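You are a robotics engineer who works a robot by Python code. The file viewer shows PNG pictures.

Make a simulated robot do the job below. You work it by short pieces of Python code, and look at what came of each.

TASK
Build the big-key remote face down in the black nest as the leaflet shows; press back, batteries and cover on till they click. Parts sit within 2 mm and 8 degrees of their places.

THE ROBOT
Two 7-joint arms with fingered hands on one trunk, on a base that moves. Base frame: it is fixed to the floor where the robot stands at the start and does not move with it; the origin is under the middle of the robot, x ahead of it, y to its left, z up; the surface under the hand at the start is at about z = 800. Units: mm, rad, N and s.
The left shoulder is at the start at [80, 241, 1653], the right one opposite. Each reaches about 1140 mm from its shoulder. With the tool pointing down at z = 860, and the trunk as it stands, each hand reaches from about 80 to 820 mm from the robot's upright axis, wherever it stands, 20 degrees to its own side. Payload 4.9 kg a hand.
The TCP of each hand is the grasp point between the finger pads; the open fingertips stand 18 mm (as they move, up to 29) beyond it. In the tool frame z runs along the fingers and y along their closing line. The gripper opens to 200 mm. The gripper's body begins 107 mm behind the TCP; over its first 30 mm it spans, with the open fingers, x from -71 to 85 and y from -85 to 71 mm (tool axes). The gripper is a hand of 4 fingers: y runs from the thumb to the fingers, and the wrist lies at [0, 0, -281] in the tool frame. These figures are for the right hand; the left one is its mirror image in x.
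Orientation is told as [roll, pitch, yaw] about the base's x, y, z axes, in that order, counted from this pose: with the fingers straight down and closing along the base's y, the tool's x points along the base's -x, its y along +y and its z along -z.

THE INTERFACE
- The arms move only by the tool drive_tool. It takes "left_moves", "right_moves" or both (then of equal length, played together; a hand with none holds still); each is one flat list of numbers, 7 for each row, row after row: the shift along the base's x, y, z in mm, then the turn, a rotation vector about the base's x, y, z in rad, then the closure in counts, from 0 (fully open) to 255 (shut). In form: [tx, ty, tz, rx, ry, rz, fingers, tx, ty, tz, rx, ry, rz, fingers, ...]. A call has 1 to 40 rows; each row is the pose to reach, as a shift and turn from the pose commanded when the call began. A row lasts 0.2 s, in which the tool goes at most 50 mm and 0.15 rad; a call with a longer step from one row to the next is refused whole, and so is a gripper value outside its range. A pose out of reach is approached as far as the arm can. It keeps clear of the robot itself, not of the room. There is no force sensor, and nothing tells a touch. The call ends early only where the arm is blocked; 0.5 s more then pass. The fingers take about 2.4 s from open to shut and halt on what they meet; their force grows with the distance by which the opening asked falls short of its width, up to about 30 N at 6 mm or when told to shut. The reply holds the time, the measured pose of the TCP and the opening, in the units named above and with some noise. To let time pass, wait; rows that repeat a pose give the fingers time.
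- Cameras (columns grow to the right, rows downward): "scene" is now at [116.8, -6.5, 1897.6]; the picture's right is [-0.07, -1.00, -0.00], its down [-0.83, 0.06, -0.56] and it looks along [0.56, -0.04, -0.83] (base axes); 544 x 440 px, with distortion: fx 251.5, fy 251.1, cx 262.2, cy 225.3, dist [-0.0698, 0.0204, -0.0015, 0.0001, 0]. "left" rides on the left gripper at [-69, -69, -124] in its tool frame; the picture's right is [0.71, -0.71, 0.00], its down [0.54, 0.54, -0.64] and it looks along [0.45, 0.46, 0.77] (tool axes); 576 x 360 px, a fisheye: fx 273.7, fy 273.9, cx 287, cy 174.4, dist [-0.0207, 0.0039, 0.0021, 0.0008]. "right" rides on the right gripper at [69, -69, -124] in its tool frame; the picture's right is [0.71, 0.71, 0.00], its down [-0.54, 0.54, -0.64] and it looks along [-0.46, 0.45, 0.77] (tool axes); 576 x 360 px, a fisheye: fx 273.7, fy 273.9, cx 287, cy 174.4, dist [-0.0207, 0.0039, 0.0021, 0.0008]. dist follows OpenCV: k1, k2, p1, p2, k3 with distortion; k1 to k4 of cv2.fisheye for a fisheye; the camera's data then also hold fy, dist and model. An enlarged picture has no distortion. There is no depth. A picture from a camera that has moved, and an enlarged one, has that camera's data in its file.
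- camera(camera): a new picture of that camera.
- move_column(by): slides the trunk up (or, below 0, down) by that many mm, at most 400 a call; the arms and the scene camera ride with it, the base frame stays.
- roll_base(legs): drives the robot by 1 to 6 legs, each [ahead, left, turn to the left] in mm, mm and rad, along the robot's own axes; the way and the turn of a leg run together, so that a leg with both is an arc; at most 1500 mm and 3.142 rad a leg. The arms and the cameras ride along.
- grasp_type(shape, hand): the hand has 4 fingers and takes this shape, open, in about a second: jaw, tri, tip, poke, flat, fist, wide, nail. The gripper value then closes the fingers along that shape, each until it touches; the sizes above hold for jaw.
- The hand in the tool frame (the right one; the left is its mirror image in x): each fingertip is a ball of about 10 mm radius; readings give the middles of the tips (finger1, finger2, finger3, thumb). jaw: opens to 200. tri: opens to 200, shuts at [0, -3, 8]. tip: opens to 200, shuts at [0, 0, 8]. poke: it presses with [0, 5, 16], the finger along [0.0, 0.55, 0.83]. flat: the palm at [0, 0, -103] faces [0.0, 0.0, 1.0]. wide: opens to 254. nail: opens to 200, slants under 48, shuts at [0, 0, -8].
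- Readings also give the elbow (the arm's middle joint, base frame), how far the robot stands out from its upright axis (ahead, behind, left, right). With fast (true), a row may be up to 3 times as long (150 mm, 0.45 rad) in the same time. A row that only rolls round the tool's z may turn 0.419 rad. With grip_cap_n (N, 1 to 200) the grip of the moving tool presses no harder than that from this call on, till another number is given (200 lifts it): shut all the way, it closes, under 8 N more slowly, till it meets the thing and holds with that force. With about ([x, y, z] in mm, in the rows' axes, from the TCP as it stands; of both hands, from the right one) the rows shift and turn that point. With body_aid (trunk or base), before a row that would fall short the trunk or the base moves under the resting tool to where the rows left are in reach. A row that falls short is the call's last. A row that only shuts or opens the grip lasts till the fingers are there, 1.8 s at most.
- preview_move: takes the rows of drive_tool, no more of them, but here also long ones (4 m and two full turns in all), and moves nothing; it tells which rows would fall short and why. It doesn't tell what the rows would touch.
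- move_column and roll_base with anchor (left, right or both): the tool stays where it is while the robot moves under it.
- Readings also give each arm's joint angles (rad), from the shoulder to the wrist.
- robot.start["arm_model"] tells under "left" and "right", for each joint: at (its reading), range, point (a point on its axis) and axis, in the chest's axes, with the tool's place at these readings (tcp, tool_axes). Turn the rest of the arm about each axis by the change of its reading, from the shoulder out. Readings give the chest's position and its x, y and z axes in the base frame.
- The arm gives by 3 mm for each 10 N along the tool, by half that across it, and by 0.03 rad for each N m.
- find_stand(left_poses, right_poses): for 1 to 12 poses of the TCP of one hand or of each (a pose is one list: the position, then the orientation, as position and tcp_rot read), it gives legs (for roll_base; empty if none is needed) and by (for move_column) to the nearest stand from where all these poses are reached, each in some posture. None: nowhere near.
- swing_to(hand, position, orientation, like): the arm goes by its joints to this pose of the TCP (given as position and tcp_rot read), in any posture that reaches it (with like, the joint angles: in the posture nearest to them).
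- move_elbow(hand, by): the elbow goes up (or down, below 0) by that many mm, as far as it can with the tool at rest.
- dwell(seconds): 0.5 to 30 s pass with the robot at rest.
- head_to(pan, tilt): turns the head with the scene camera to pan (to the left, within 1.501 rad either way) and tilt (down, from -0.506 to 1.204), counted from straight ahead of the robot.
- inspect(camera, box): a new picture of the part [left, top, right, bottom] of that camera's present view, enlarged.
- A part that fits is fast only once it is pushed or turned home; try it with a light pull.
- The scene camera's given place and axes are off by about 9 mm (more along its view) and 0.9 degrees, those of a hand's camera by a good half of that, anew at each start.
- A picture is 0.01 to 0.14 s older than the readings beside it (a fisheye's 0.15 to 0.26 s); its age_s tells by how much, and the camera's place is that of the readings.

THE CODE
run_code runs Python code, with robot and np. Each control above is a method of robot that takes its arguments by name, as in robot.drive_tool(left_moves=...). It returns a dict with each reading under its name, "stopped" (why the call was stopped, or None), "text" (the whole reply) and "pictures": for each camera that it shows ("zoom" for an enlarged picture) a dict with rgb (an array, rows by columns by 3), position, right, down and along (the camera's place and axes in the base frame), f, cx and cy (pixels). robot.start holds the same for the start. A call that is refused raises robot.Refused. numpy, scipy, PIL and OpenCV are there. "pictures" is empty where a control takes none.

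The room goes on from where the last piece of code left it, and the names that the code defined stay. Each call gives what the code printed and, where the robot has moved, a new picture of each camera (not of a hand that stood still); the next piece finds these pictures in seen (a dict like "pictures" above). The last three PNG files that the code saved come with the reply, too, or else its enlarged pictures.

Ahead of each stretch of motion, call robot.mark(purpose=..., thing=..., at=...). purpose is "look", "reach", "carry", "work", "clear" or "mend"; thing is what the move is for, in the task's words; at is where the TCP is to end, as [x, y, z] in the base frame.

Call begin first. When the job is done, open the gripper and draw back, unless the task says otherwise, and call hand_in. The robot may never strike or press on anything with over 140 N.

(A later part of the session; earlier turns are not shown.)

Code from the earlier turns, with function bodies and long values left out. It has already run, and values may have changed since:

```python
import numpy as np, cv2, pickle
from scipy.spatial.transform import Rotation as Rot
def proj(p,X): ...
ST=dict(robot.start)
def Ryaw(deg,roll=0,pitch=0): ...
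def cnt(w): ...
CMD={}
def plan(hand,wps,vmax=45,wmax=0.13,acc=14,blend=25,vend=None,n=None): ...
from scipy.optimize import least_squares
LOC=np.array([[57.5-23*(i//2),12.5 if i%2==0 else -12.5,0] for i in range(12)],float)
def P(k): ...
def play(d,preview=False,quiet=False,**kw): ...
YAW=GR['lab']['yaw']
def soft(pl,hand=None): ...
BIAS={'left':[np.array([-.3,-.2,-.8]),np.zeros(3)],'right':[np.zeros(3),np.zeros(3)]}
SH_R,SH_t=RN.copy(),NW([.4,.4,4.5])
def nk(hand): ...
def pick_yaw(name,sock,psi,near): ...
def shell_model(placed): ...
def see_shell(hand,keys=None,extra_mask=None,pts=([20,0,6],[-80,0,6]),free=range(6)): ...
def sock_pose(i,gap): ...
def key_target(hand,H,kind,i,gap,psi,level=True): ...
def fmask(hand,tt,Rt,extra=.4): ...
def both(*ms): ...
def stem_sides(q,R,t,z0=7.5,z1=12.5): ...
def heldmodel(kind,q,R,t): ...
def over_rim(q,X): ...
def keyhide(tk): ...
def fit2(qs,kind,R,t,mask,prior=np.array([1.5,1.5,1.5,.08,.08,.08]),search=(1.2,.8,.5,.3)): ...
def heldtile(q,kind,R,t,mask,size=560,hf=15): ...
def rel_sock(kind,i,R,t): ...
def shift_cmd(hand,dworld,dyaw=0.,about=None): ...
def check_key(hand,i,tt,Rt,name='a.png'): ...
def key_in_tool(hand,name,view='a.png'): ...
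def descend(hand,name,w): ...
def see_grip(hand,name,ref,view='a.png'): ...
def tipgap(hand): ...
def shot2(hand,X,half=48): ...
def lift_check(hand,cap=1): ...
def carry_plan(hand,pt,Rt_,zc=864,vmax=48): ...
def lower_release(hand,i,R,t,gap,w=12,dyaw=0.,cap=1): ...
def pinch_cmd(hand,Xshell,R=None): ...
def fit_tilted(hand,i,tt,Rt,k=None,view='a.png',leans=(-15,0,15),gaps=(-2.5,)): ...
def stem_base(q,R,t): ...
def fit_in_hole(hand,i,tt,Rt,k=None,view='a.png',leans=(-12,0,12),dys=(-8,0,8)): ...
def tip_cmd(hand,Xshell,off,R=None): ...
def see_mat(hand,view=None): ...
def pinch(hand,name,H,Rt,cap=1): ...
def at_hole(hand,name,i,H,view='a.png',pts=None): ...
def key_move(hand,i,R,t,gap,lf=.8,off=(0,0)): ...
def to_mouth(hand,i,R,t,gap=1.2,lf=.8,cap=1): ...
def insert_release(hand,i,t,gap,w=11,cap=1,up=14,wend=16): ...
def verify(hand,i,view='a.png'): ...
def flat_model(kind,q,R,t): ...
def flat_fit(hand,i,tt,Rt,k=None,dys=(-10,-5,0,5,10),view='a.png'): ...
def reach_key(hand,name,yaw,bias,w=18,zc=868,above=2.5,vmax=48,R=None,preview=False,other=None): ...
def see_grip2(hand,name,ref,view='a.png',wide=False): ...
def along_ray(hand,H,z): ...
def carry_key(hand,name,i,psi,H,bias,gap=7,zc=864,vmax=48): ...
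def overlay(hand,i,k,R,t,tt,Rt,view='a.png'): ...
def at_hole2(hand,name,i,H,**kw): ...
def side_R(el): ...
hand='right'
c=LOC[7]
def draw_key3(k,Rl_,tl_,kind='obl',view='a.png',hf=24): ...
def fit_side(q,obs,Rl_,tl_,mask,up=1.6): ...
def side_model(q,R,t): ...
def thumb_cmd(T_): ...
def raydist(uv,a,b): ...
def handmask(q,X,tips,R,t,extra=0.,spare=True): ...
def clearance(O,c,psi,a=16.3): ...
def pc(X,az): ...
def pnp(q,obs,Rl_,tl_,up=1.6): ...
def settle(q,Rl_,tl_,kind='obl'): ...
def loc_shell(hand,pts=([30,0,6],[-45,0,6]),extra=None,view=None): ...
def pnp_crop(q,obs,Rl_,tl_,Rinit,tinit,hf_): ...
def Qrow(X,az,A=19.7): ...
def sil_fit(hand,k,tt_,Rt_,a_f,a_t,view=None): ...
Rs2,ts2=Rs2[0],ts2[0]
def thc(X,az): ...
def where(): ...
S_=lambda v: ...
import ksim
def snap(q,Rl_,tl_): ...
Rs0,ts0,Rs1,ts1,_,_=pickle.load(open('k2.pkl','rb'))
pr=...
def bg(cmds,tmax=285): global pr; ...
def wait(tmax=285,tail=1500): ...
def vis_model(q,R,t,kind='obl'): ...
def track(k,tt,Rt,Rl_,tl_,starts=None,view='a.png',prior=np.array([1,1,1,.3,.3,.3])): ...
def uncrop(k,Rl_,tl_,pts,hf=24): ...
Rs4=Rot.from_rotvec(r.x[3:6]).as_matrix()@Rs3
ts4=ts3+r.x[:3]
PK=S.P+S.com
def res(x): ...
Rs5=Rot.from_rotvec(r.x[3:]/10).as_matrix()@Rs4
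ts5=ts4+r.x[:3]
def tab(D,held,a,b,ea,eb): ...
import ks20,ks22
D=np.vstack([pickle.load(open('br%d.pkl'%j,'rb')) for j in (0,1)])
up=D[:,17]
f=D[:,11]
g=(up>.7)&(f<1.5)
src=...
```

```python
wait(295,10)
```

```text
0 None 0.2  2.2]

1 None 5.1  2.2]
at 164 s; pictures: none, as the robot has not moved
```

```python
wait(295,1200)
```

```text
0 None 0 0.24 0.73 up 0.44 0.35 down 0.0 [15.0, 2.0, 14.3, 9.6, 7.0, 15.2, 3.2, 9.3, 16.0] [-9.9 -2.5  2.2]
1 0.35 0.8 up 0.54 0.45 down 0.0 [14.9, 1.3, 14.6, 9.6, 7.2, 15.2, 3.3, 10.2, 16.6] [-9.8 -1.7  2.2]
2 0.42 0.83 up 0.56 0.46 down 0.0 [15.1, 0.8, 14.7, 9.9, 7.4, 15.1, 3.0, 10.1, 17.1] [-9.8 -0.6  2.2]
3 0.45 0.87 up 0.58 0.48 down 0.0 [14.8, 0.4, 14.7, 10.0, 7.5, 14.9, 2.6, 10.2, 16.7] [-9.9  0.2  2.2]
4 0.51 0.94 up 0.67 0.58 down 0.0 [14.7, -0.2, 14.7, 10.3, 8.2, 14.7, 2.5, 10.8, 17.3] [-10.    0.7   2.2]
5 0.55 0.96 up 0.64 0.59 down 0.0 [14.7, -0.6, 14.5, 10.2, 8.2, 14.7, 2.8, 11.2, 17.2] [-9.8  1.2  2.2]

1 0 0 -0.02 0.24 up 0.08 0.05 down 0.0 [10.6, 14.3, 15.7, 5.3, 10.5, 16.1, 2.1, 7.6, 15.6] [-8.8 -4.8  2.2]
1 -0.06 0.18 up 0.08 0.06 down 0.0 [10.8, 15.0, 15.3, 5.0, 10.6, 16.2, 2.2, 7.7, 15.5] [-7.6 -5.3  2.2]
2 -0.03 0.23 up 0.1 0.07 down 0.0 [11.4, 15.4, 15.2, 5.1, 9.3, 16.5, 1.9, 8.0, 15.6] [-8.4 -5.2  2.2]
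3 -0.05 0.23 up 0.11 0.09 down 0.0 [11.5, 15.2, 15.3, 4.9, 8.3, 16.5, 1.8, 8.2, 15.4] [-9.3 -5.1  2.2]
4 -0.04 0.26 up 0.12 0.11 down 0.0 [11.7, 16.0, 15.1, 4.8, 8.0, 16.4, 1.6, 8.0, 15.3] [-8.4 -5.3  2.2]
5 -0.0 0.33 up 0.15 0.13 down 0.0 [11.9, 16.1, 15.0, 4.3, 6.9, 16.5, 1.9, 8.6, 15.3] [-7.6 -5.8  2.2]
6 0.04 0.38 up 0.15 0.13 down 0.0 [11.5, 16.4, 14.5, 4.6, 6.5, 16.6, 2.1, 9.4, 15.3] [-8.3 -5.6  2.2]

at 164 s; pictures: none, as the robot has not moved
```

```python
for p_ in pr: p_.kill()
import ks24
m_=np.array([14.7,-.4,14.6, 10.2,8.2,14.7, 2.7,11,17.2]); W_=ks24.path(m_); mf_=np.repeat([.1,.17,.3],3); mp_=np.array([.45,.8,1.2]*3)
R_,t_,f_,tr_,b_=ks20.run(np.repeat(W_[None],9,0),ks24.R0,ks24.t0,mf_,mp_,speed=.1,trace=True)
print(np.round(R_[:,2,2],2),np.round(f_,1)); print(np.round(t_-c,1).tolist())
for j,b,R1,t1 in tr_: print(j,np.round(b[4,1]-c,1),np.round(R1[:,2,2],1),np.round(t1[4]-c,1),np.round(R1[4][:,2],2),np.round(R1[4][:,1],2))
```

```text
[1. 1. 1. 1. 1. 1. 1. 1. 1.] [0.6 0.7 0.8 0.6 0.7 0.8 0.7 0.8 1. ]
[[-9.5, -0.6, 2.2], [-10.3, -3.3, 2.2], [-10.3, -1.1, 2.2], [-10.4, -0.7, 2.2], [-10.5, 0.3, 2.2], [-9.6, 2.3, 2.2], [-9.7, 1.0, 2.2], [-9.7, 2.7, 2.2], [-9.5, 3.0, 2.2]]
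0 [14.7 -0.4 16.1] [0.4 0.4 0.4 0.4 0.4 0.4 0.4 0.4 0.4] [-3.9  8.9  5.5] [ 0.23 -0.9   0.36] [-0.82  0.03  0.57]
0 [14.7 -0.3 15.4] [0.3 0.3 0.3 0.3 0.3 0.3 0.3 0.3 0.3] [-4.   8.8  5.6] [ 0.22 -0.92  0.33] [-0.82  0.01  0.57]
0 [14.7 -0.3 14.7] [0.3 0.3 0.3 0.3 0.3 0.3 0.3 0.3 0.3] [-4.   8.6  5.8] [ 0.22 -0.94  0.27] [-0.82 -0.03  0.57]
1 [14.7 -0.3 14.7] [0.3 0.3 0.3 0.3 0.3 0.3 0.3 0.3 0.3] [-4.   8.6  5.8] [ 0.22 -0.94  0.27] [-0.82 -0.03  0.57]
1 [14.4  0.1 14.5] [0.3 0.3 0.3 0.2 0.2 0.2 0.2 0.2 0.2] [-3.9  8.4  5.9] [ 0.21 -0.94  0.25] [-0.82 -0.04  0.57]
1 [14.1  0.8 14.5] [0.3 0.3 0.3 0.2 0.2 0.2 0.2 0.2 0.2] [-3.9  8.5  5.9] [ 0.21 -0.94  0.25] [-0.82 -0.04  0.57]
1 [13.7  1.4 14.6] [0.3 0.3 0.3 0.2 0.2 0.2 0.2 0.2 0.2] [-3.9  8.5  5.9] [ 0.21 -0.94  0.25] [-0.82 -0.03  0.57]
1 [13.5  2.1 14.6] [0.3 0.3 0.3 0.3 0.3 0.3 0.3 0.3 0.3] [-4.1  8.7  5.7] [ 0.24 -0.93  0.29] [-0.83 -0.04  0.56]
1 [13.3  2.7 14.7] [0.3 0.3 0.3 0.3 0.3 0.3 0.3 0.3 0.3] [-4.3  8.8  5.6] [ 0.26 -0.91  0.33] [-0.84 -0.04  0.55]
1 [13.   3.5 14.7] [0.4 0.4 0.4 0.4 0.4 0.4 0.4 0.4 0.4] [-4.6  8.4  5.4] [ 0.32 -0.85  0.41] [-0.84 -0.06  0.54]
1 [12.7  4.3 14.8] [0.5 0.5 0.5 0.5 0.5 0.5 0.4 0.4 0.4] [-4.9  8.2  5.2] [ 0.37 -0.8   0.48] [-0.84 -0.08  0.53]
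1 [12.2  5.  14.8] [0.5 0.5 0.5 0.5 0.5 0.5 0.5 0.5 0.5] [-5.6  7.7  5.6] [ 0.47 -0.72  0.5 ] [-0.81 -0.13  0.57]
1 [11.9  5.5 14.7] [0.5 0.5 0.5 0.5 0.5 0.5 0.5 0.5 0.5] [-6.3  7.6  5.8] [ 0.51 -0.69  0.51] [-0.79 -0.16  0.59]
1 [11.6  6.1 14.8] [0.5 0.5 0.5 0.6 0.5 0.5 0.6 0.6 0.5] [-6.5  7.6  5.6] [ 0.51 -0.66  0.54] [-0.81 -0.16  0.57]
1 [11.3  6.7 14.8] [0.6 0.5 0.5 0.6 0.6 0.6 0.6 0.6 0.6] [-6.7  7.6  5.5] [ 0.52 -0.63  0.58] [-0.82 -0.16  0.55]
1 [11.   7.3 14.8] [0.6 0.6 0.6 0.6 0.6 0.6 0.6 0.6 0.6] [-7.   7.6  5.4] [ 0.53 -0.59  0.61] [-0.82 -0.17  0.54]
2 [10.8  7.9 14.8] [0.7 0.6 0.6 0.6 0.6 0.6 0.7 0.6 0.6] [-7.2  7.5  5.5] [ 0.54 -0.56  0.63] [-0.82 -0.18  0.54]
2 [10.1  8.5 15.2] [0.7 0.6 0.6 0.7 0.7 0.6 0.7 0.7 0.6] [-7.8  7.1  5.5] [ 0.55 -0.52  0.66] [-0.83 -0.23  0.51]
2 [ 9.6  8.8 15.4] [0.7 0.7 0.7 0.7 0.7 0.7 0.7 0.7 0.7] [-8.   7.   5.5] [ 0.54 -0.5   0.68] [-0.84 -0.26  0.48]
2 [ 8.9  9.2 15.7] [0.8 0.7 0.7 0.7 0.7 0.7 0.8 0.7 0.7] [-8.3  6.6  5.1] [ 0.53 -0.46  0.72] [-0.85 -0.32  0.42]
2 [ 8.2  9.6 16.1] [0.9 0.8 0.7 0.8 0.8 0.7 0.8 0.7 0.7] [-8.6  6.4  4.9] [ 0.51 -0.42  0.75] [-0.85 -0.36  0.38]
2 [ 7.5 10.  16.4] [0.9 0.8 0.8 0.8 0.8 0.8 0.8 0.8 0.8] [-8.9  6.2  4.8] [ 0.49 -0.39  0.78] [-0.85 -0.4   0.33]
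2 [ 6.8 10.3 16.7] [1.  0.8 0.8 0.8 0.8 0.8 0.8 0.8 0.8] [-9.1  6.1  4.6] [ 0.46 -0.36  0.81] [-0.85 -0.43  0.29]
2 [ 6.1 10.6 16.9] [1.  0.8 0.8 0.9 0.8 0.8 0.9 0.8 0.8] [-9.4  5.9  4.4] [ 0.44 -0.33  0.84] [-0.85 -0.47  0.26]
2 [ 5.3 10.9 17.1] [1.  0.9 0.9 1.  0.9 0.9 0.9 0.9 0.8] [-9.6  5.4  4.2] [ 0.41 -0.29  0.86] [-0.83 -0.51  0.23]
2 [ 4.5 11.1 17.2] [1.  1.  0.9 1.  0.9 0.9 0.9 0.9 0.9] [-9.8  4.7  4. ] [ 0.38 -0.23  0.9 ] [-0.81 -0.56  0.19]
2 [ 3.6 10.9 17. ] [1.  1.  0.9 1.  0.9 0.9 1.  0.9 0.9] [-10.1   3.    3.7] [ 0.32 -0.15  0.94] [-0.77 -0.61  0.17]
2 [ 2.9 10.9 17.1] [1.  1.  1.  1.  1.  0.9 1.  0.9 0.9] [-10.1   1.3   3.1] [ 0.2  -0.05  0.98] [-0.74 -0.66  0.12]
3 [ 2.8 10.9 17.2] [1.  1.  1.  1.  1.  0.9 1.  0.9 0.9] [-10.    1.1   2.9] [ 0.17 -0.03  0.99] [-0.74 -0.66  0.1 ]
3 [ 2.9 10.9 17.8] [1.  1.  1.  1.  1.  0.9 1.  0.9 0.9] [-9.8  0.4  2.3] [-0.02  0.01  1.  ] [-0.71 -0.7  -0.01]
3 [ 3.2 10.9 18.5] [1.  1.  1.  1.  1.  1.  1.  1.  0.9] [-10.4   0.3   2.2] [ 0. -0.  1.] [-0.71 -0.71  0.  ]
3 [ 3.5 10.9 19.2] [1. 1. 1. 1. 1. 1. 1. 1. 1.] [-10.5   0.3   2.2] [-0.  0.  1.] [-0.71 -0.71 -0.  ]
at 164 s; pictures: none, as the robot has not moved
```

```python
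FO=np.array([-.4,30.2,7.9]); w=40
def fc(X,az=2): R_=Ryaw(az-90+np.degrees(YAW)); return tip_cmd(hand,c+np.array(X),FO,R_),R_,cnt(w)
BIAS[hand]=[np.array([-1.3,4.8,-1.3]),np.zeros(3)]; p0,Rc,g=CMD[hand]
robot.mark(purpose='mend',thing='orange key',at=[float(x) for x in fc((2.7,11,17.2))[0]])
a_=fc((18,-.5,32)); b_=fc((17,-1,21))
pl=soft(plan(hand,[a_,b_],vmax=14,wmax=.14,acc=6,blend=3))
for p_,R_,g_ in pl[::2]:
    A_=10+100*(1-g_/255); print(np.round([SH_R.T@(p_+BIAS[hand][0]+R_@[0,s_*A_,8]-SH_t)-c for s_ in (1,-1)],0).tolist())
```

```text
[[-2.0, 25.0, 32.0], [-1.0, -20.0, 32.0]]
[[2.0, 25.0, 32.0], [-9.0, -21.0, 32.0]]
[[7.0, 23.0, 32.0], [-17.0, -20.0, 32.0]]
[[11.0, 19.0, 32.0], [-26.0, -18.0, 32.0]]
[[15.0, 14.0, 32.0], [-33.0, -14.0, 32.0]]
[[17.0, 6.0, 32.0], [-39.0, -7.0, 32.0]]
[[17.0, -0.0, 27.0], [-43.0, -2.0, 27.0]]
[[17.0, -1.0, 21.0], [-43.0, -3.0, 21.0]]
at 164 s; pictures: none, as the robot has not moved
```

```python
play({hand:pl},grip_cap_n=200); print(len(pl),ST['right_fingertips'])
tt,Rt=loc_shell(hand)
T_=np.array(ST[hand+'_fingertips']); print('finger',SH_R.T@(tt+Rt@T_[1]-SH_t)-c,'thumb',SH_R.T@(tt+Rt@T_[3]-SH_t)-c)
k=shot2(hand,SH_t+SH_R@(ts4+[0,0,3]),44); draw_key3(k,Rs4,ts4,hf=26)
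```

```text
right t 167.3 pos [860.1 172.9 842.8] err [-0.68  1.69 -1.14] rpy [ -0.06  -0.17 -91.33] rerr [-0.17  0.06 -0.1 ] w 38.6 q [-0.187, 0.283, -0.78, 1.452, 0.195, -1.653, 0.99] chestz 1551.2
  tips [[142.4, 0.1, -10.7], [-0.1, 28.7, 8.3], [-145.5, -0.6, -12.5], [0.1, -29.9, 8.8]]
16 [[142.4, 0.1, -10.7], [-0.1, 28.7, 8.3], [-145.5, -0.6, -12.5], [0.1, -29.9, 8.8]]
shell seen off by [-0.14  1.33  0.47] [-0.08 -0.13  0.2 ] {'n': 551, 'med': 0.036, 'inl': 0.97}
bias [-1.07  4.2  -2.03] [-0.1   0.11 -0.33]
finger [15.74 -1.52 19.82] thumb [-42.84  -3.03  19.43]
at 167 s; pictures: scene, right, a.png
```

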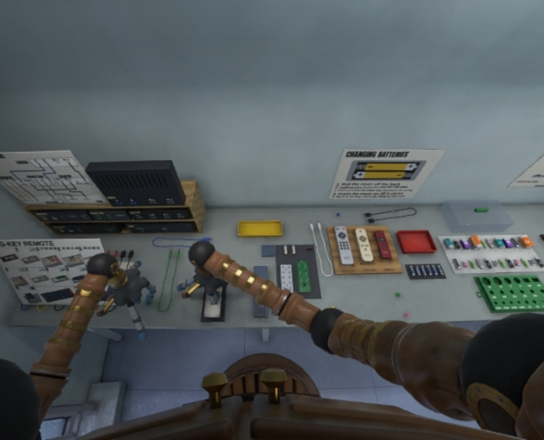

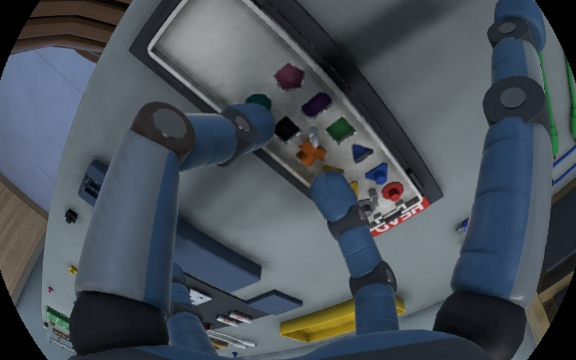

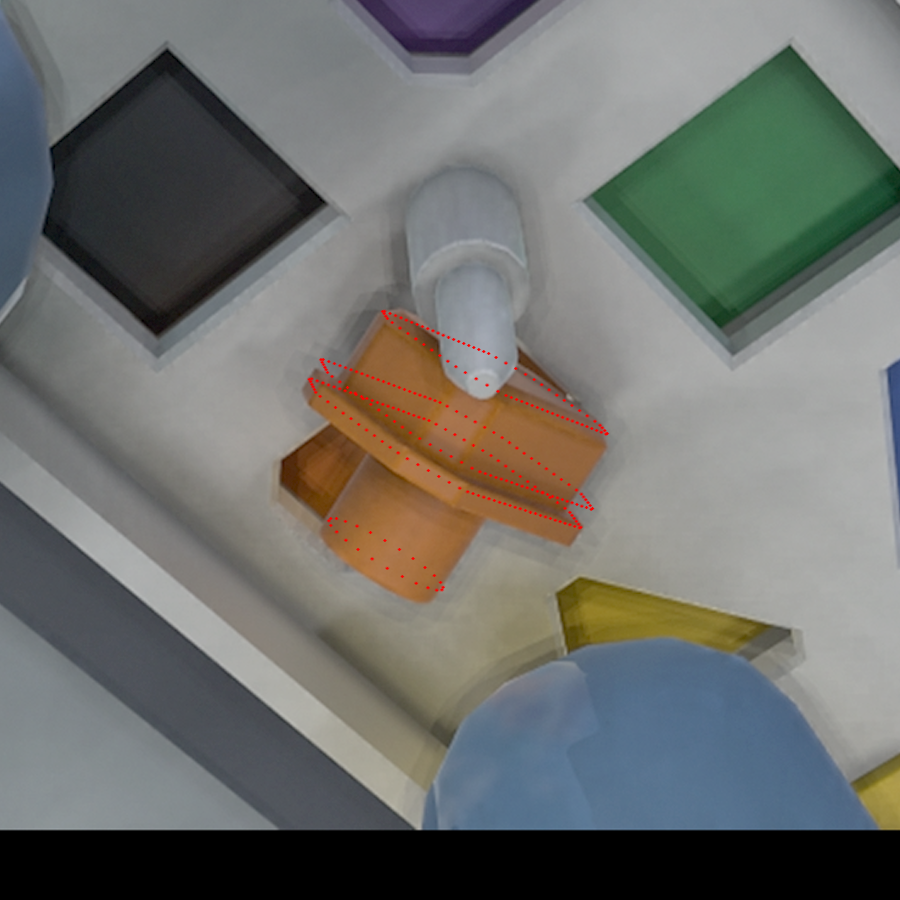

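```python
FO=np.array([-.1,28.7,8.3])
def where2():
    tt,Rt=loc_shell(hand); T_=np.array(ST[hand+'_fingertips']); print('finger',SH_R.T@(tt+Rt@T_[1]-SH_t)-c,T_[1],'thumb',SH_R.T@(tt+Rt@T_[3]-SH_t)-c); return tt,Rt
pl=soft(plan(hand,[fc((14.9,-.4,14.9)),fc((11.3,6.2,14.8))],vmax=2.5,wmax=.03,acc=2.5,blend=1.5))
play({hand:pl},quiet=True); print(len(pl)); tt,Rt=where2()
k=shot2(hand,SH_t+SH_R@(ts4+[-2,-2,3]),44); draw_key3(k,Rs5,ts5,hf=26)
```

```text
8
shell seen off by [-0.65  0.41 -0.87] [-0.02 -0.03  0.13] {'n': 515, 'med': 0.029, 'inl': 0.97}
bias [-0.03  4.34 -0.98] [-0.2   0.08 -0.27]
finger [12.32  6.22 15.81] [-0.1 28.7  8.3] thumb [-46.26   4.66  15.39]
at 169 s; pictures: scene, right, a.png
```

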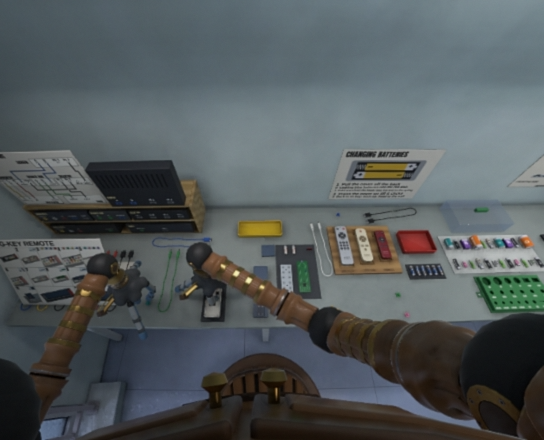

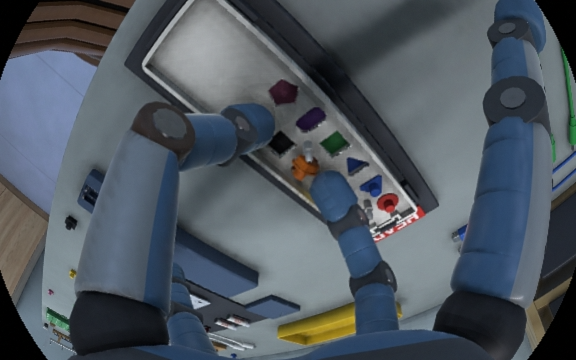

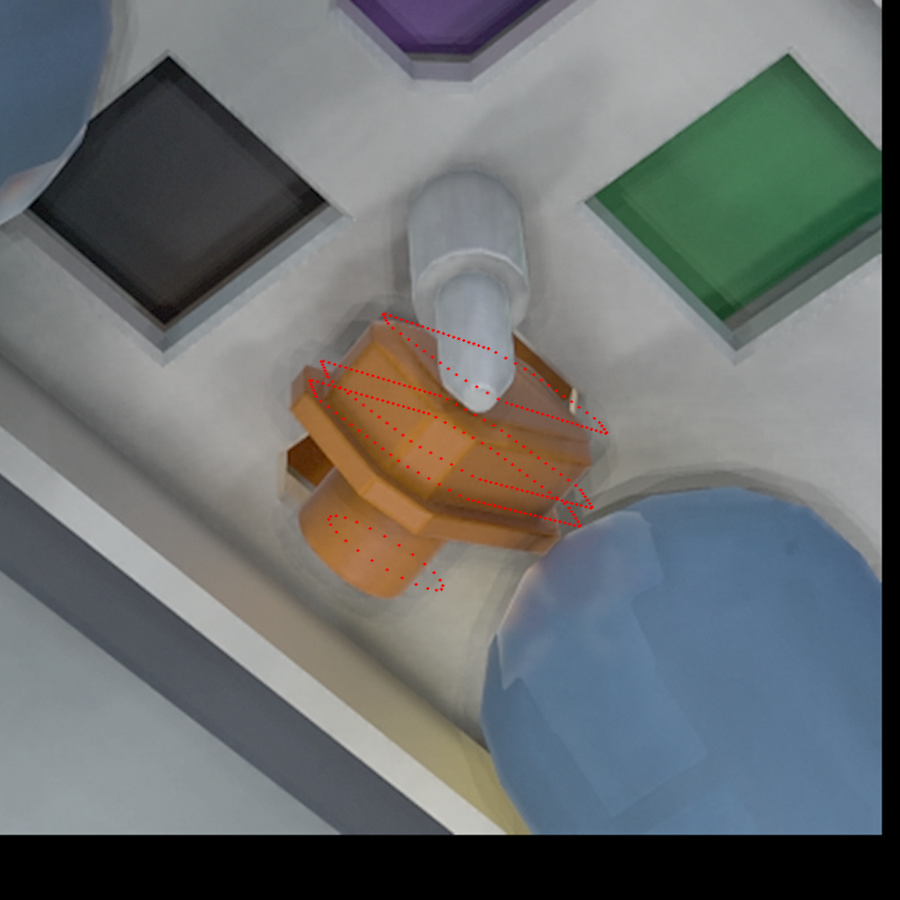

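```python
def fitpts(k,Rl_,tl_,pts,hf,R0_=None,t0_=None,snapit=True):
    o=uncrop(k,Rl_,tl_,pts,hf); q=P(k); R0_=Rl_ if R0_ is None else R0_; t0_=tl_ if t0_ is None else t0_
    def res(x):
        R=SH_R@Rot.from_rotvec(x[3:6]).as_matrix()@R0_; t=SH_t+SH_R@(t0_+x[:3]); return np.concatenate([proj(q,t+R@np.array(X))[0]-u for X,u in o])
    r=least_squares(res,np.zeros(6),loss='soft_l1',f_scale=2); R=Rot.from_rotvec(r.x[3:6]).as_matrix()@R0_; t=t0_+r.x[:3]; print(np.round(r.fun,0)); print('by size',np.round(t-LOC[7],1))
    ray_=SH_R.T@(SH_t+SH_R@t-q['position']); ray_/=-ray_[2]; S=ksim.Sim('obl',[R],[t],.3); ds=np.arange(-6,8,.1); dm=np.array([S.env(t+ray_*d_+PK@R.T)[0].min() for d_ in ds]); print(np.round(dm[::10],1))
    if snapit: t=t+ray_*ds[np.argmax(dm<-.15)]
    print('t',np.round(t-LOC[7],1),'stem',np.round(R[:,2],2),'long',np.round(R[:,1],2)); T_=np.array(ST[hand+'_fingertips'])
    for j in (1,3):
        b=SH_R.T@(tt+Rt@T_[j]-SH_t); d=np.linalg.norm(t+PK@R.T-b,axis=1); print('tip',j,round(d.min(),1),np.round(PK[d.argmin()],1))
    return R,t
Rs6,ts6=fitpts(k,Rs5,ts5,[((4.85,-6.5,.8),(590,462)),((4.85,6.5,.8),(475,440)),((2.84,8.5,.8),(440,410)),((6.35,7.11,5),(432,510)),((3.46,10,5),(372,478)),((-3.46,10,5),(305,393)),((-6.35,7.11,5),(307,366)),((6.35,7.11,6.3),(420,533)),((3.46,10,6.3),(360,497)),((-3.46,10,6.3),(292,410)),((6.35,-7.11,6.3),(543,553))],26)
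draw_key3(k,Rs6,ts6,hf=20)
```

```text
[-1.  2. -2.  1. -5.  2.  2.  3.  2. -2. -0. -1. -1. -1.  1. -0.  1. -3. -1. -0.  4. -1.]
by size [-3.8  7.7  6.7]
[ 0.2  0.7  1.1  1.5  1.   0.6  0.1 -0.7 -1.1 -1.  -1.  -1.9 -2.9 -3.9]
t [-3.5  7.4  6.1] stem [ 0.17 -0.97  0.2 ] long [-0.82 -0.03  0.57]
tip 1 9.7 [ 6.4 -7.1  6.3]
tip 3 34.1 [-3.5 10.   5. ]
at 169 s; pictures: a.png
```

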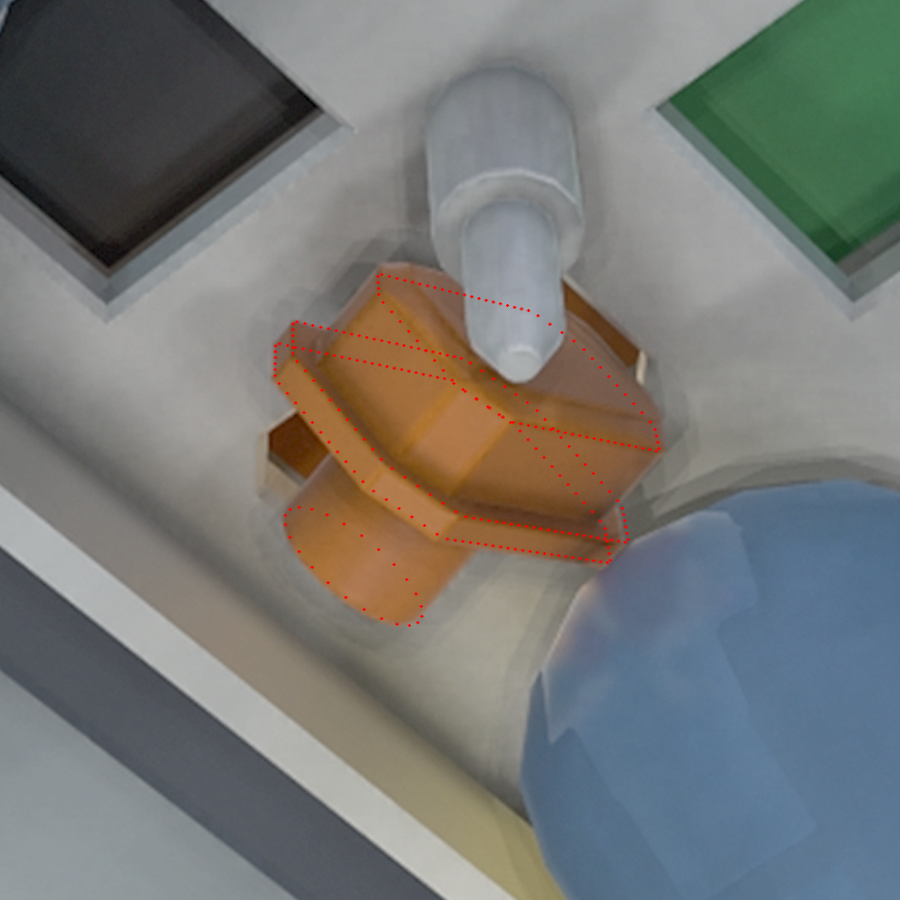

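```python
def nopen(R_,t_):
    S=ksim.Sim('obl',[R_],[t_],.3)
    def res(x): R=Rot.from_rotvec(x[3:]/10).as_matrix()@R_; return np.r_[x,30*np.minimum(0,S.env(t_+x[:3]+PK@R.T)[0])]
    r=least_squares(res,np.zeros(6)); return Rot.from_rotvec(r.x[3:]/10).as_matrix()@R_,t_+r.x[:3]
pickle.dump([nopen(Rs0,ts0),nopen(Rs1,ts1),nopen(Rs2,ts2),(Rs5,ts5),nopen(Rs6,ts6)],open('k6.pkl','wb')); pickle.dump(nopen(Rs6,ts6),open('k7.pkl','wb'))
src='''
from ks20 import *
K=pickle.load(open('k6.pkl','rb')); rng=np.random.default_rng(int(sys.argv[1]))
E=[(np.array([Qr([15.2,-4.7,26],20,16.6),Qr([15.2,-4.7,24.7],20,16.6),Qr([15.3,-3.1,22.7],20,16.6),Qr([11.5,-2.6,21.7],19,16.6),Qr([11.5,-4,25],19,16.6)]),False),
   (np.array([Qr([2.2,-5.2,24],17,13.9),Qr([2.2,-5.2,22.2],17,13.9),Qr([-2.2,2.7,19.5],22,13.9),Qr([-2.2,2,24],22,13.9)]),False),
   (np.array([Qt([-.5,-13.4,21.4],23,8.2),Qt([-.5,-13.2,21.4],23,8.2),Qt([3.1,-4.5,22.4],14,8),Qt([5.4,1.1,22.5],12.5,7.7)]),True),
   (np.array([Qt([15.6,-.4,16],182,30),Qt([15.5,-.4,15.8],182,30),Qt([12.3,6.2,15.8],182,30)]),True)]
B=350; mf=np.exp(rng.uniform(np.log(.05),np.log(.8),B)); mp=np.exp(rng.uniform(np.log(.05),np.log(1.3),B)); rp=rng.uniform(9.7,11.3,B); out=[]
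for j,(Q,keep) in enumerate(E):
    W=np.repeat(Q[None],B,0)+rng.normal(size=(B,1,6))*[.3,.3,.3,0,0,0]; R1,t1=K[j+1]
    R,t,f,_,b=run(W,*K[j],mf,mp,rp,keep=keep,two=j<2,speed=.15)
    out+=[np.array([np.degrees(Rot.from_matrix(r@R1.T).magnitude()) for r in R]),np.linalg.norm(t-t1,axis=1),R[:,2,2]]
pickle.dump(np.c_[mf,mp,rp,np.array(out).T],open('fit%s.pkl'%sys.argv[1],'wb'))
'''
open('ks25.py','w').write(src); bg([['ks25.py',0],['ks25.py',1]],290)
```

```text
0 0 
1 0
at 169 s; pictures: none, as the robot has not moved
```

```python
wait(200)
D=np.vstack([pickle.load(open('fit%d.pkl'%j,'rb')) for j in range(2)]); e=D[:,3::3]+4*D[:,4::3]
print('mf mp rp | a deg mm up | b | c | d')
for nm,s_,n_ in (('all',e.sum(1),8),('a',e[:,0],4),('b',e[:,1],4),('c',e[:,2],4),('d',e[:,3],6)):
    print(nm); print(np.round(D[np.argsort(s_)[:n_]],2))
for lo,hi in ((.05,.1),(.1,.2),(.2,.35),(.35,.6),(.6,1.3)):
    g=(D[:,1]>lo)&(D[:,1]<=hi); print(lo,hi,np.round(np.percentile(e[g],10,axis=0)),np.round(np.median(e[g],0)))
```

```text
0 0 
1 0 
mf mp rp | a deg mm up | b | c | d
all
[[ 0.05  0.4   9.73 15.21  0.63  0.18  7.18  5.34  0.48  5.68  0.3   0.28  5.05  1.56  0.28]
 [ 0.25  0.16 11.01 20.71  1.97  0.04  6.08  1.02  0.44 11.93  1.1   0.34 13.22  1.2   0.25]
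 [ 0.26  0.05 10.36 27.86  2.55 -0.1   4.2   0.93  0.4  13.18  1.49  0.41  4.28  1.2   0.24]
 [ 0.24  0.1  10.79 28.63  2.39 -0.1   1.02  0.37  0.4  13.76  1.56  0.42 10.68  1.26  0.24]
 [ 0.07  0.08  9.97 15.59  1.31  0.16 21.55  1.2   0.33 13.86  1.55  0.4   5.13  1.44  0.28]
 [ 0.27  0.08 10.44 27.31  2.55 -0.05  0.87  1.85  0.4  12.87  1.42  0.4   7.75  1.61  0.3 ]
 [ 0.22  0.07 10.32 27.77  2.76 -0.05  7.96  0.63  0.38 13.96  1.58  0.4   4.53  1.22  0.24]
 [ 0.18  0.38  9.96 13.6   1.06  0.31 21.31  1.35  0.34 11.1   1.8   0.4   9.84  1.62  0.33]]
a
[[ 0.08  0.11 10.6   1.28  1.    0.22 32.67  2.38  0.26 13.33  1.48  0.4  36.51  3.19  0.59]
 [ 0.06  0.16 10.66  3.58  0.65  0.22 70.78  8.06  0.93 14.86  1.7   0.4  34.15  2.9   0.56]
 [ 0.1   0.52 11.04  4.04  0.54  0.26 17.67  2.94  0.27 60.48  4.31  0.89 48.26  5.44  0.68]
 [ 0.05  0.48 10.34  3.52  0.85  0.26  9.7   2.94  0.47 11.22  1.26  0.4  60.8   7.77  0.74]]
b
[[ 0.24  0.1  10.79 28.63  2.39 -0.1   1.02  0.37  0.4  13.76  1.56  0.42 10.68  1.26  0.24]
 [ 0.24  0.09 11.02 25.91  2.14 -0.06  1.22  0.53  0.4  15.11  1.45  0.31 28.    2.29  0.51]
 [ 0.22  0.17 11.12 27.39  2.94 -0.05  1.73  0.46  0.4  55.12  4.36  0.89 32.61  2.71  0.53]
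 [ 0.23  0.11 10.83 28.35  2.76 -0.06  1.71  0.74  0.43 15.61  1.78  0.4  11.27  1.2   0.24]]
c
[[ 0.05  0.4   9.73 15.21  0.63  0.18  7.18  5.34  0.48  5.68  0.3   0.28  5.05  1.56  0.28]
 [ 0.07  0.36 10.69 29.07  2.1  -0.11 11.8   2.51  0.58  6.15  0.31  0.28 33.18  2.47  0.58]
 [ 0.06  0.1  10.49 28.61  2.92 -0.08 72.93  7.25  0.93  6.44  0.35  0.28 46.74  4.45  0.64]
 [ 0.06  0.26 10.47 36.11  2.39 -0.22 32.74  2.21  0.29  6.94  0.42  0.28 42.96  3.91  0.67]]
d
[[ 0.19  0.09  9.87 27.67  2.92 -0.05 26.91  1.45  0.33 13.08  2.11  0.4   3.42  1.13  0.24]
 [ 0.24  0.1   9.79 28.22  2.64 -0.04 32.89  1.68  0.53 13.5   1.82  0.42  3.46  1.13  0.24]
 [ 0.22  0.07  9.82 27.68  2.83 -0.05 21.44  1.07  0.38 13.24  2.02  0.4   3.55  1.14  0.24]
 [ 0.18  0.1   9.8  27.32  2.89 -0.05 26.36  1.35  0.33 13.1   2.27  0.4   3.6   1.15  0.24]
 [ 0.24  0.16  9.75 27.67  2.34 -0.09 34.94  1.67  0.59 13.16  1.95  0.4   3.62  1.15  0.24]
 [ 0.21  0.14  9.84 27.27  2.35 -0.05 32.76  1.47  0.58 13.73  1.52  0.4   4.03  1.17  0.24]]
0.05 0.1 [33. 20. 16. 10.] [39. 36. 19. 14.]
0.1 0.2 [31. 27. 16. 11.] [39. 37. 19. 15.]
0.2 0.35 [28. 31. 16. 14.] [38. 37. 20. 34.]
0.35 0.6 [12. 27. 18. 15.] [30. 39. 59. 40.]
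0.6 1.3 [25. 36. 41. 19.] [36. 44. 64. 41.]
at 169 s; pictures: none, as the robot has not moved
```

```python
src=open('ks23.py').read().replace("mf=np.exp(rng.uniform(np.log(.08),np.log(.3),B)); mp=rng.uniform(.6,1.2,B)","mf=rng.uniform(.15,.27,B); mp=rng.uniform(.08,.22,B)").replace("mf,mp,speed=.13,settle=600","mf,mp,rp=10.3,speed=.14,settle=600").replace("e2=rng.uniform(-.25,.8)","e2=rng.uniform(-.5,.5)").replace("rng.uniform(3,9)","rng.uniform(3,10)").replace(">10.3",">10.5").replace("min()>11:","min()>11.2:")
open('ks26.py','w').write(src); bg([['ks26.py',0,6,'k7.pkl'],['ks26.py',1,6,'k7.pkl']],290)
```

```text
0 None 
1 None
at 169 s; pictures: none, as the robot has not moved
```

```python
wait(290)
D=np.vstack([pickle.load(open('br%d.pkl'%j,'rb')) for j in (0,1)]); up=D[:,17]; f=D[:,11]; print(len(D),np.histogram(up,[-1,-.5,-.1,.2,.5,.7,.85,.93,1.01])[0],np.histogram(up[f<1],[-1,-.5,-.1,.2,.5,.7,.85,.93,1.01])[0])
g=(up>.7)&(f<1.5); print(np.round(D[g][np.argsort(f[g])][:32][:,[0,1,2,3,4,5,6,7,8,11,12,13,14,17,18,19,20]],1))
```

```text
0 None 
1 None 
4000 [  33  184  928 2303  377  125   26   24] [  1   7  93 783  37   3   0   6]
[[-17.5  -1.1  21.9 -14.2  -0.   22.1  -8.8   0.9  22.7   0.5  -3.    6.9   3.1   0.8  -0.7   0.5   0.5]
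 [-22.3  -4.1  13.5 -13.2  -2.6  14.3  -7.9  -6.4  16.5   0.6   2.9  14.7   2.2   1.   -0.1   1.   -0. ]
 [ 15.8   0.6  14.6  11.2   6.6  15.4   4.1   9.7  14.6   0.6 -12.3   1.1   2.2   1.   -0.9  -0.5  -0. ]
 [-22.7  -3.3  13.3 -15.6  -1.7  13.7 -12.2  -0.8  13.4   0.8   0.9   8.7   2.2   1.   -0.4   0.9   0. ]
 [ 12.2  12.1  13.2   3.4   8.2  14.6   1.8   4.7  15.4   0.8  -3.1   3.5   3.7   0.7  -0.9   0.3   0.5]
 [ 13.9  -3.7  13.6  10.8   5.5  14.    6.8   5.3  15.    0.9 -10.6  -0.1   2.2   1.   -0.7  -0.7  -0. ]
 [ 16.9   4.4  12.9   7.8   1.1  14.6   6.7  -0.6  17.    0.9 -11.    5.5   5.    0.7  -0.9  -0.5   0. ]
 [ 13.8  -0.9  15.2  13.    2.1  15.2  10.4   6.7  12.7   0.9 -10.7   0.3   2.2   1.   -0.8  -0.6   0. ]
 [ 14.3  -2.4  14.3  11.2   3.4  13.1  11.5  11.5  13.3   1.   -9.2   2.9   2.2   1.   -0.9  -0.5   0. ]
 [ 16.8   1.3  12.6  12.    3.5  13.5   7.3   4.4  14.7   1.  -16.    0.7   4.5   0.8  -0.7  -0.7  -0. ]
 [ 15.6   2.1  14.    9.7   6.5  13.9   6.7   9.9  13.9   1.  -11.7   1.6   2.2   1.   -0.9  -0.3  -0. ]
 [ 16.5  -0.3  13.   11.1   5.3  15.3   6.5   6.5  14.6   1.1 -11.8  -0.7   2.2   1.   -0.8  -0.6  -0. ]
 [  8.   13.   15.9   5.   10.1  15.    3.3   3.3  14.1   1.1  -3.2   3.7   3.3   0.8  -0.9   0.3   0.4]
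 [  5.1  14.   17.6   4.1   5.7  14.    3.    3.3  14.5   1.1  -2.5   4.2   3.3   0.8  -0.9   0.3   0.3]
 [  8.5  11.2  17.4   3.    6.1  14.6   2.2   3.2  14.8   1.1  -3.2   5.9   3.4   0.8  -0.9   0.3   0.4]
 [ 10.9  11.6  15.6   6.6   5.1  12.8   5.8   2.3  12.9   1.2  -3.6   4.8   3.5   0.8  -0.8   0.4   0.5]
 [  5.8  14.7  16.2   1.1   6.7  15.3   2.4   3.6  14.6   1.2  -4.4   4.3   3.4   0.8  -0.8   0.2   0.5]
 [-22.1  -4.7  13.4 -14.7  -2.6  13.8 -11.7  -1.2  15.3   1.2   7.2  19.1   2.2   1.    0.1   1.   -0. ]
 [  2.6  18.   13.5   7.1   9.4  14.7   5.3   2.4  14.1   1.2  -3.2   4.3   3.2   0.9  -0.9   0.3   0.3]
 [-22.4  -1.8  15.1 -16.7  -2.2  13.8 -14.5  -3.   13.3   1.2   2.8  13.2   4.4   0.9  -0.3   0.9   0.2]
 [ -2.7  -4.8  24.3 -11.4  -4.3  19.7 -13.   -4.5  12.8   1.3  -6.8   2.4   5.3   0.8  -0.9   0.3   0.3]
 [  4.6  15.3  16.4   6.1   9.9  14.5   3.1   2.5  13.9   1.3  -3.1   4.3   3.3   0.8  -0.9   0.3   0.4]
 [  7.4  -3.2  20.8   1.6  -6.8  21.2  -2.8  -6.7  16.9   1.3  -0.2   3.7   2.7   0.8  -0.4   0.9   0.3]
 [  7.3  13.3  16.5   6.3   7.3  14.5   3.6   2.6  13.7   1.3  -2.3   4.7   3.4   0.8  -0.9   0.4   0.3]
 [-14.9  -0.9  24.  -10.    0.3  22.   -7.3   0.4  21.7   1.4  -4.2   5.7   4.4   0.7  -0.7   0.4   0.7]
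 [  6.8  15.   15.4   3.7   5.7  15.3   3.    2.6  16.7   1.4  -4.1   3.2   3.    0.8  -0.8   0.3   0.5]
 [  6.9  -5.9  20.4   2.5  -4.   21.5  -2.3  -1.6  21.1   1.4  -2.6   7.2   4.2   0.7  -0.9   0.1   0.3]
 [  5.5  15.4  16.    3.3  11.5  14.7  -0.6   4.2  13.7   1.5  -3.4   5.5   3.4   0.8  -0.9  -0.2   0.3]
 [  7.1  14.7  15.7   7.    9.2  13.9   4.2   1.2  15.1   1.5  -3.    5.    3.3   0.8  -0.9   0.3   0.4]
 [ 12.5  -2.7  16.1  11.1   1.4  14.    9.1   7.4  14.1   1.5 -11.1  -2.6   2.2   1.   -0.7  -0.7  -0. ]
 [ 11.4  -6.2  16.4   7.7  -3.9  17.5   4.5  -2.   17.5   1.5   1.4   6.2   7.2   0.7  -0.6   0.5   0.6]
 [  9.4  15.8  12.9   7.1   7.7  16.5   4.8   1.2  15.7   1.5  -2.1   3.4   4.1   0.7  -0.8   0.4   0.4]]
at 169 s; pictures: none, as the robot has not moved
```

```python
for p_ in pr: p_.kill()
src=open('ks24.py').read().replace('k5.pkl','k7.pkl').replace('cem5','cem6')
src=src.replace("M0={'a':[15,2.5,14.3, 9,6.5,15.5, 3.5,9.5,16.5],'bb':[10,14,15.5, 5.5,11,16, 2,8,16]}","M0={'a':[15.5,1,13.6, 11,5,13.6, 7,8,14],'bb':[-22.5,-3.3,13.5, -15,-2,13.8, -11,-2.5,14.8]}").replace("[2,2,1.5]*3","[1.6,1.8,1.]*3")
src=src.replace("np.exp(rng.uniform(np.log(.08),np.log(.4),B)),rng.uniform(.4,1.2,B),","rng.uniform(.12,.3,B),np.where(rng.random(B)<.7,rng.uniform(.07,.25,B),rng.uniform(.3,1,B)),rp=rng.uniform(9.8,10.7,B),").replace("T[-1]+[1,0,2.5]","T[-1]+[0,0,1.5]").replace("T[0]+[0,0,1.5]","T[0]+[0,0,.1]").replace("[-3,0,2],axis=1)-8","[-3,5,2],axis=1)-10").replace("f-.8","f-1.")
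open('ks27.py','w').write(src); bg([['ks27.py','a',7],['ks27.py','bb',7]],290)
```

```text
0 None 0 0.3 0.79 up 0.47 0.39 down 0.0 [16.2, -0.1, 13.8, 10.8, 5.8, 13.8, 6.6, 9.0, 14.2] [-10.8  -1.2   2.2]
1 0.49 0.91 up 0.6 0.49 down 0.0 [16.4, -1.4, 13.8, 10.6, 6.5, 14.1, 6.0, 9.7, 14.5] [-10.2  -0.3   2.2]

1 None 0 0.01 0.7 up 0.33 0.17 down 0.02 [-23.7, -3.6, 13.7, -14.6, -2.2, 13.9, -10.7, -2.4, 14.9] [ 0.5 11.8  2.3]
1 0.06 0.67 up 0.34 0.19 down 0.0 [-25.0, -3.5, 14.1, -14.6, -1.9, 13.9, -10.4, -2.3, 15.0] [ 1.3 11.4  2.2]
at 169 s; pictures: none, as the robot has not moved
```

```python
wait(295,1000)
```

```text
0 None 0 0.3 0.79 up 0.47 0.39 down 0.0 [16.2, -0.1, 13.8, 10.8, 5.8, 13.8, 6.6, 9.0, 14.2] [-10.8  -1.2   2.2]
1 0.49 0.91 up 0.6 0.49 down 0.0 [16.4, -1.4, 13.8, 10.6, 6.5, 14.1, 6.0, 9.7, 14.5] [-10.2  -0.3   2.2]
2 0.6 0.93 up 0.66 0.59 down 0.0 [16.1, -2.3, 14.0, 10.9, 7.0, 13.9, 6.0, 10.0, 14.9] [-10.7  -0.1   2.2]
3 0.7 0.99 up 0.75 0.67 down 0.0 [16.1, -3.2, 14.2, 11.3, 7.9, 13.7, 5.6, 9.6, 14.9] [-10.4   0.8   2.2]
4 0.74 1.0 up 0.75 0.69 down 0.0 [15.8, -3.4, 13.9, 11.6, 7.9, 13.7, 5.0, 10.2, 15.2] [-10.1   0.8   2.2]

1 None 0 0.01 0.7 up 0.33 0.17 down 0.02 [-23.7, -3.6, 13.7, -14.6, -2.2, 13.9, -10.7, -2.4, 14.9] [ 0.5 11.8  2.3]
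1 0.06 0.67 up 0.34 0.19 down 0.0 [-25.0, -3.5, 14.1, -14.6, -1.9, 13.9, -10.4, -2.3, 15.0] [ 1.3 11.4  2.2]
2 0.18 0.77 up 0.46 0.23 down 0.01 [-25.0, -3.5, 14.0, -14.5, -1.9, 13.7, -10.4, -2.3, 15.1] [ 0.8 11.   2.4]
3 0.09 0.72 up 0.4 0.21 down 0.01 [-25.9, -3.7, 13.9, -14.6, -1.6, 13.6, -10.6, -2.2, 14.9] [ 0.6 11.1  2.4]
4 0.25 0.82 up 0.48 0.2 down 0.01 [-25.7, -3.5, 13.6, -14.8, -1.4, 13.7, -10.7, -2.0, 15.2] [-0.3 10.9  3.7]

at 169 s; pictures: none, as the robot has not moved
```

```python
wait(200,400)
import ks27
m_,C_=pickle.load(open('cem6_a.pkl','rb')); print(np.round(m_,1),np.round(np.sqrt(np.diag(C_)),1))
rng=np.random.default_rng(0); offs=[(0,0,0),(1,0,0),(-1,0,0),(0,1,0),(0,-1,0),(0,0,1),(0,0,-1)]
s,up,t,R,tr_=ks27.evaluate(np.array([m_+np.tile(o,3) for o in offs]),24,rng,.3,trace=True)
for o,u in zip(offs,up): print(o,round((u>.9).mean(),2),np.round(np.sort(u)[:4],2))
for j,b,R1,t1 in tr_[::2]: print(j,np.round(b[0,1]-c,1),np.round(np.percentile(R1[:24,2,2],[10,50,90]),2),np.round(np.median(t1[:24],0)-c,1),np.round(np.median(R1[:24,:,2],0),2),np.round(np.median(R1[:24,:,1],0),2))
```

```text
0 0 5 0.67 down 0.0 [16.1, -3.2, 14.2, 11.3, 7.9, 13.7, 5.6, 9.6, 14.9] [-10.4   0.8   2.2]
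4 0.74 1.0 up 0.75 0.69 down 0.0 [15.8, -3.4, 13.9, 11.6, 7.9, 13.7, 5.0, 10.2, 15.2] [-10.1   0.8   2.2]
5 0.75 1.0 up 0.75 0.71 down 0.0 [15.7, -3.2, 13.8, 11.5, 7.9, 13.8, 5.1, 10.8, 15.2] [-9.9  0.8  2.2]
6 0.77 1.0 up 0.77 0.72 down 0.0 [15.1, -2.9, 13.9, 11.3, 7.7, 13.6, 5.2, 10.8, 15.4] [-9.9  1.3  2.2]

1 0 5.9, -3.7, 13.9, -14.6, -1.6, 13.6, -10.6, -2.2, 14.9] [ 0.6 11.1  2.4]
4 0.25 0.82 up 0.48 0.2 down 0.01 [-25.7, -3.5, 13.6, -14.8, -1.4, 13.7, -10.7, -2.0, 15.2] [-0.3 10.9  3.7]
5 0.33 0.91 up 0.54 0.22 down 0.0 [-26.4, -3.3, 13.5, -14.6, -1.6, 13.6, -10.2, -1.9, 15.1] [-0.3 10.9  3.7]
6 0.34 0.89 up 0.59 0.25 down 0.02 [-26.7, -3.4, 13.8, -14.4, -1.5, 13.6, -10.1, -1.7, 14.8] [-0.3 11.   3.7]

[15.1 -2.9 13.9 11.3  7.7 13.6  5.2 10.8 15.4] [1.1 1.1 0.6 1.  1.1 0.6 1.1 1.4 0.8]
(0, 0, 0) 1.0 [0.99 1.   1.   1.  ]
(1, 0, 0) 0.79 [0.66 0.67 0.76 0.79]
(-1, 0, 0) 0.96 [0.1 1.  1.  1. ]
(0, 1, 0) 1.0 [0.91 0.99 1.   1.  ]
(0, -1, 0) 0.96 [0.36 0.95 1.   1.  ]
(0, 0, 1) 0.96 [0.87 1.   1.   1.  ]
(0, 0, -1) 0.96 [0.17 1.   1.   1.  ]
0 [15.1 -2.9 14.1] [0.2 0.2 0.2] [-3.6  7.4  6.2] [ 0.17 -0.96  0.2 ] [-0.82 -0.02  0.57]
1 [14.9 -2.2 13.9] [0.24 0.24 0.24] [-3.7  7.5  6. ] [ 0.17 -0.96  0.24] [-0.82 -0.    0.57]
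1 [14.2 -0.4 13.9] [0.29 0.3  0.32] [-3.9  7.8  5.7] [ 0.19 -0.94  0.3 ] [-0.82  0.01  0.57]
1 [13.6  1.4 13.8] [0.35 0.44 0.52] [-4.3  8.5  5.2] [ 0.3  -0.85  0.44] [-0.83  0.01  0.56]
1 [13.   3.3 13.8] [0.49 0.6  0.61] [-5.4  8.3  5.1] [ 0.38 -0.71  0.6 ] [-0.86 -0.03  0.52]
1 [12.6  5.  13.8] [0.56 0.63 0.64] [-6.1  7.8  5.2] [ 0.45 -0.64  0.63] [-0.84 -0.08  0.53]
1 [11.7  7.  13.7] [0.61 0.69 0.72] [-7.5  6.9  5.2] [ 0.53 -0.51  0.69] [-0.84 -0.2   0.49]
2 [10.9  8.1 14. ] [0.67 0.76 0.8 ] [-8.2  6.2  5. ] [ 0.53 -0.39  0.76] [-0.84 -0.31  0.43]
2 [ 9.   8.8 14.4] [0.78 0.89 0.95] [-9.1  5.2  4.1] [ 0.4  -0.2   0.89] [-0.85 -0.41  0.3 ]
2 [ 7.3  9.7 14.9] [0.85 0.94 1.  ] [-9.7  4.   3.5] [ 0.33 -0.1   0.94] [-0.84 -0.51  0.23]
2 [ 5.6 10.5 15.4] [0.9  0.98 1.  ] [-10.2   2.7   3. ] [ 0.21 -0.04  0.98] [-0.8  -0.57  0.15]
3 [ 5.2 10.7 16.4] [0.93 1.   1.  ] [-10.1   2.    2.3] [ 0.03 -0.01  1.  ] [-0.79 -0.6   0.02]
at 169 s; pictures: none, as the robot has not moved
```

```python
pl=soft(plan(hand,[fc((14.5,4.5,16.2)),fc((16.8,-1,15)),fc((15.6,-2.9,13.8))],vmax=3.5,wmax=.03,acc=3,blend=2))
play({hand:pl},quiet=True); print(len(pl)); tt,Rt=where2()
k=shot2(hand,SH_t+SH_R@(ts4+[-2,-2,3]),44); draw_key3(k,Rs6,ts6,hf=22)
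```

```text
6
shell seen off by [ 0.95  0.61 -0.7 ] [-0.11 -0.1   0.12] {'n': 512, 'med': 0.035, 'inl': 0.97}
bias [-0.71  4.41 -0.63] [-0.09  0.   -0.28]
finger [14.92 -3.01 14.15] [-0.1 28.7  8.3] thumb [-43.66  -4.57  13.65]
at 170 s; pictures: scene, right, a.png
```

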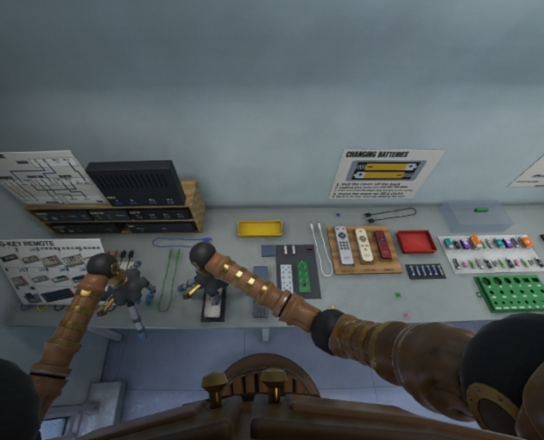

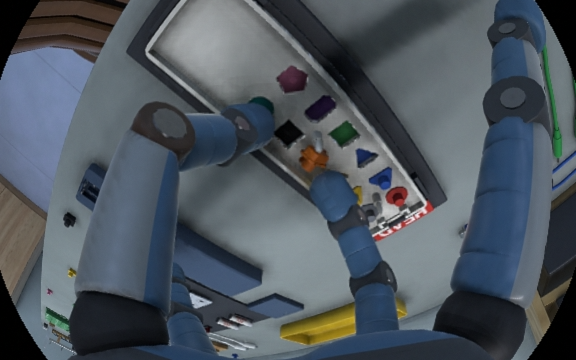

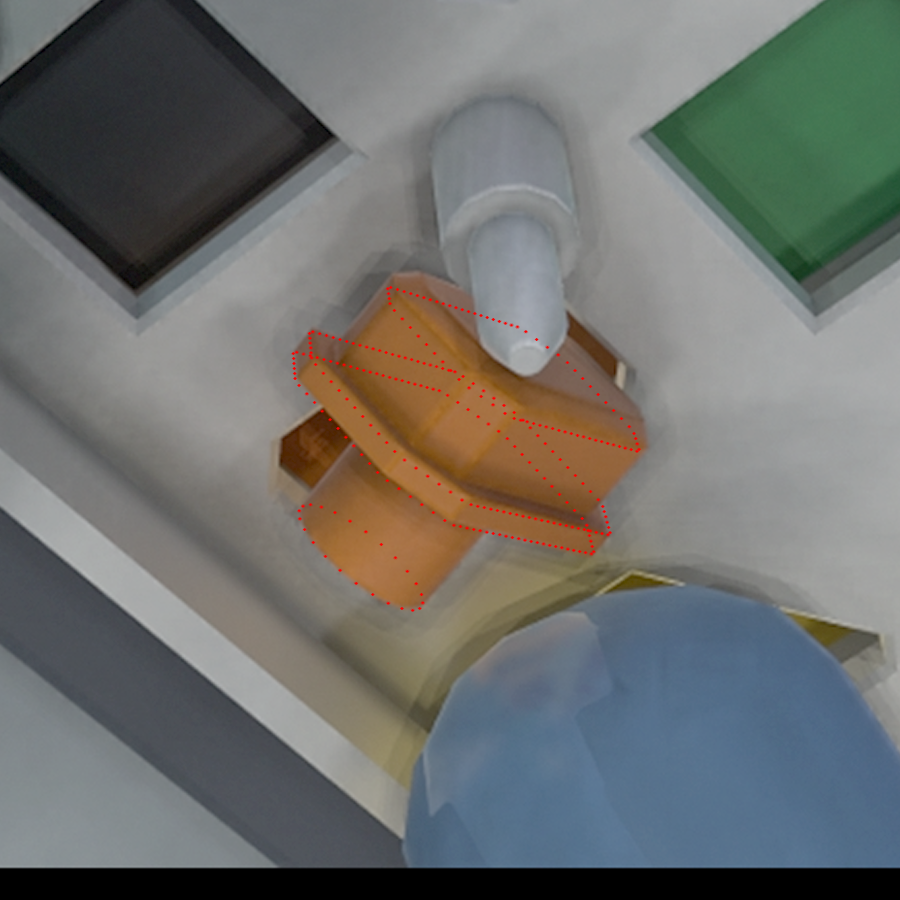

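```python
pl=soft(plan(hand,[fc((10.8,7.5,13.4))],vmax=1.7,wmax=.03,acc=2,blend=1.5))
play({hand:pl},quiet=True); print(len(pl)); tt,Rt=where2()
k=shot2(hand,SH_t+SH_R@(ts4+[-3,-3,3]),44); draw_key3(k,Rs6,ts6,hf=24)
```

```text
9
shell seen off by [-0.35  1.17 -0.11] [-0.01 -0.02  0.14] {'n': 511, 'med': 0.031, 'inl': 0.97}
bias [-0.04  3.71 -0.33] [-0.24 -0.12 -0.36]
finger [12.93  7.06 13.47] [ 0.3 30.1  8.6] thumb [-45.64   4.98  14.14]
at 172 s; pictures: scene, right, a.png
```

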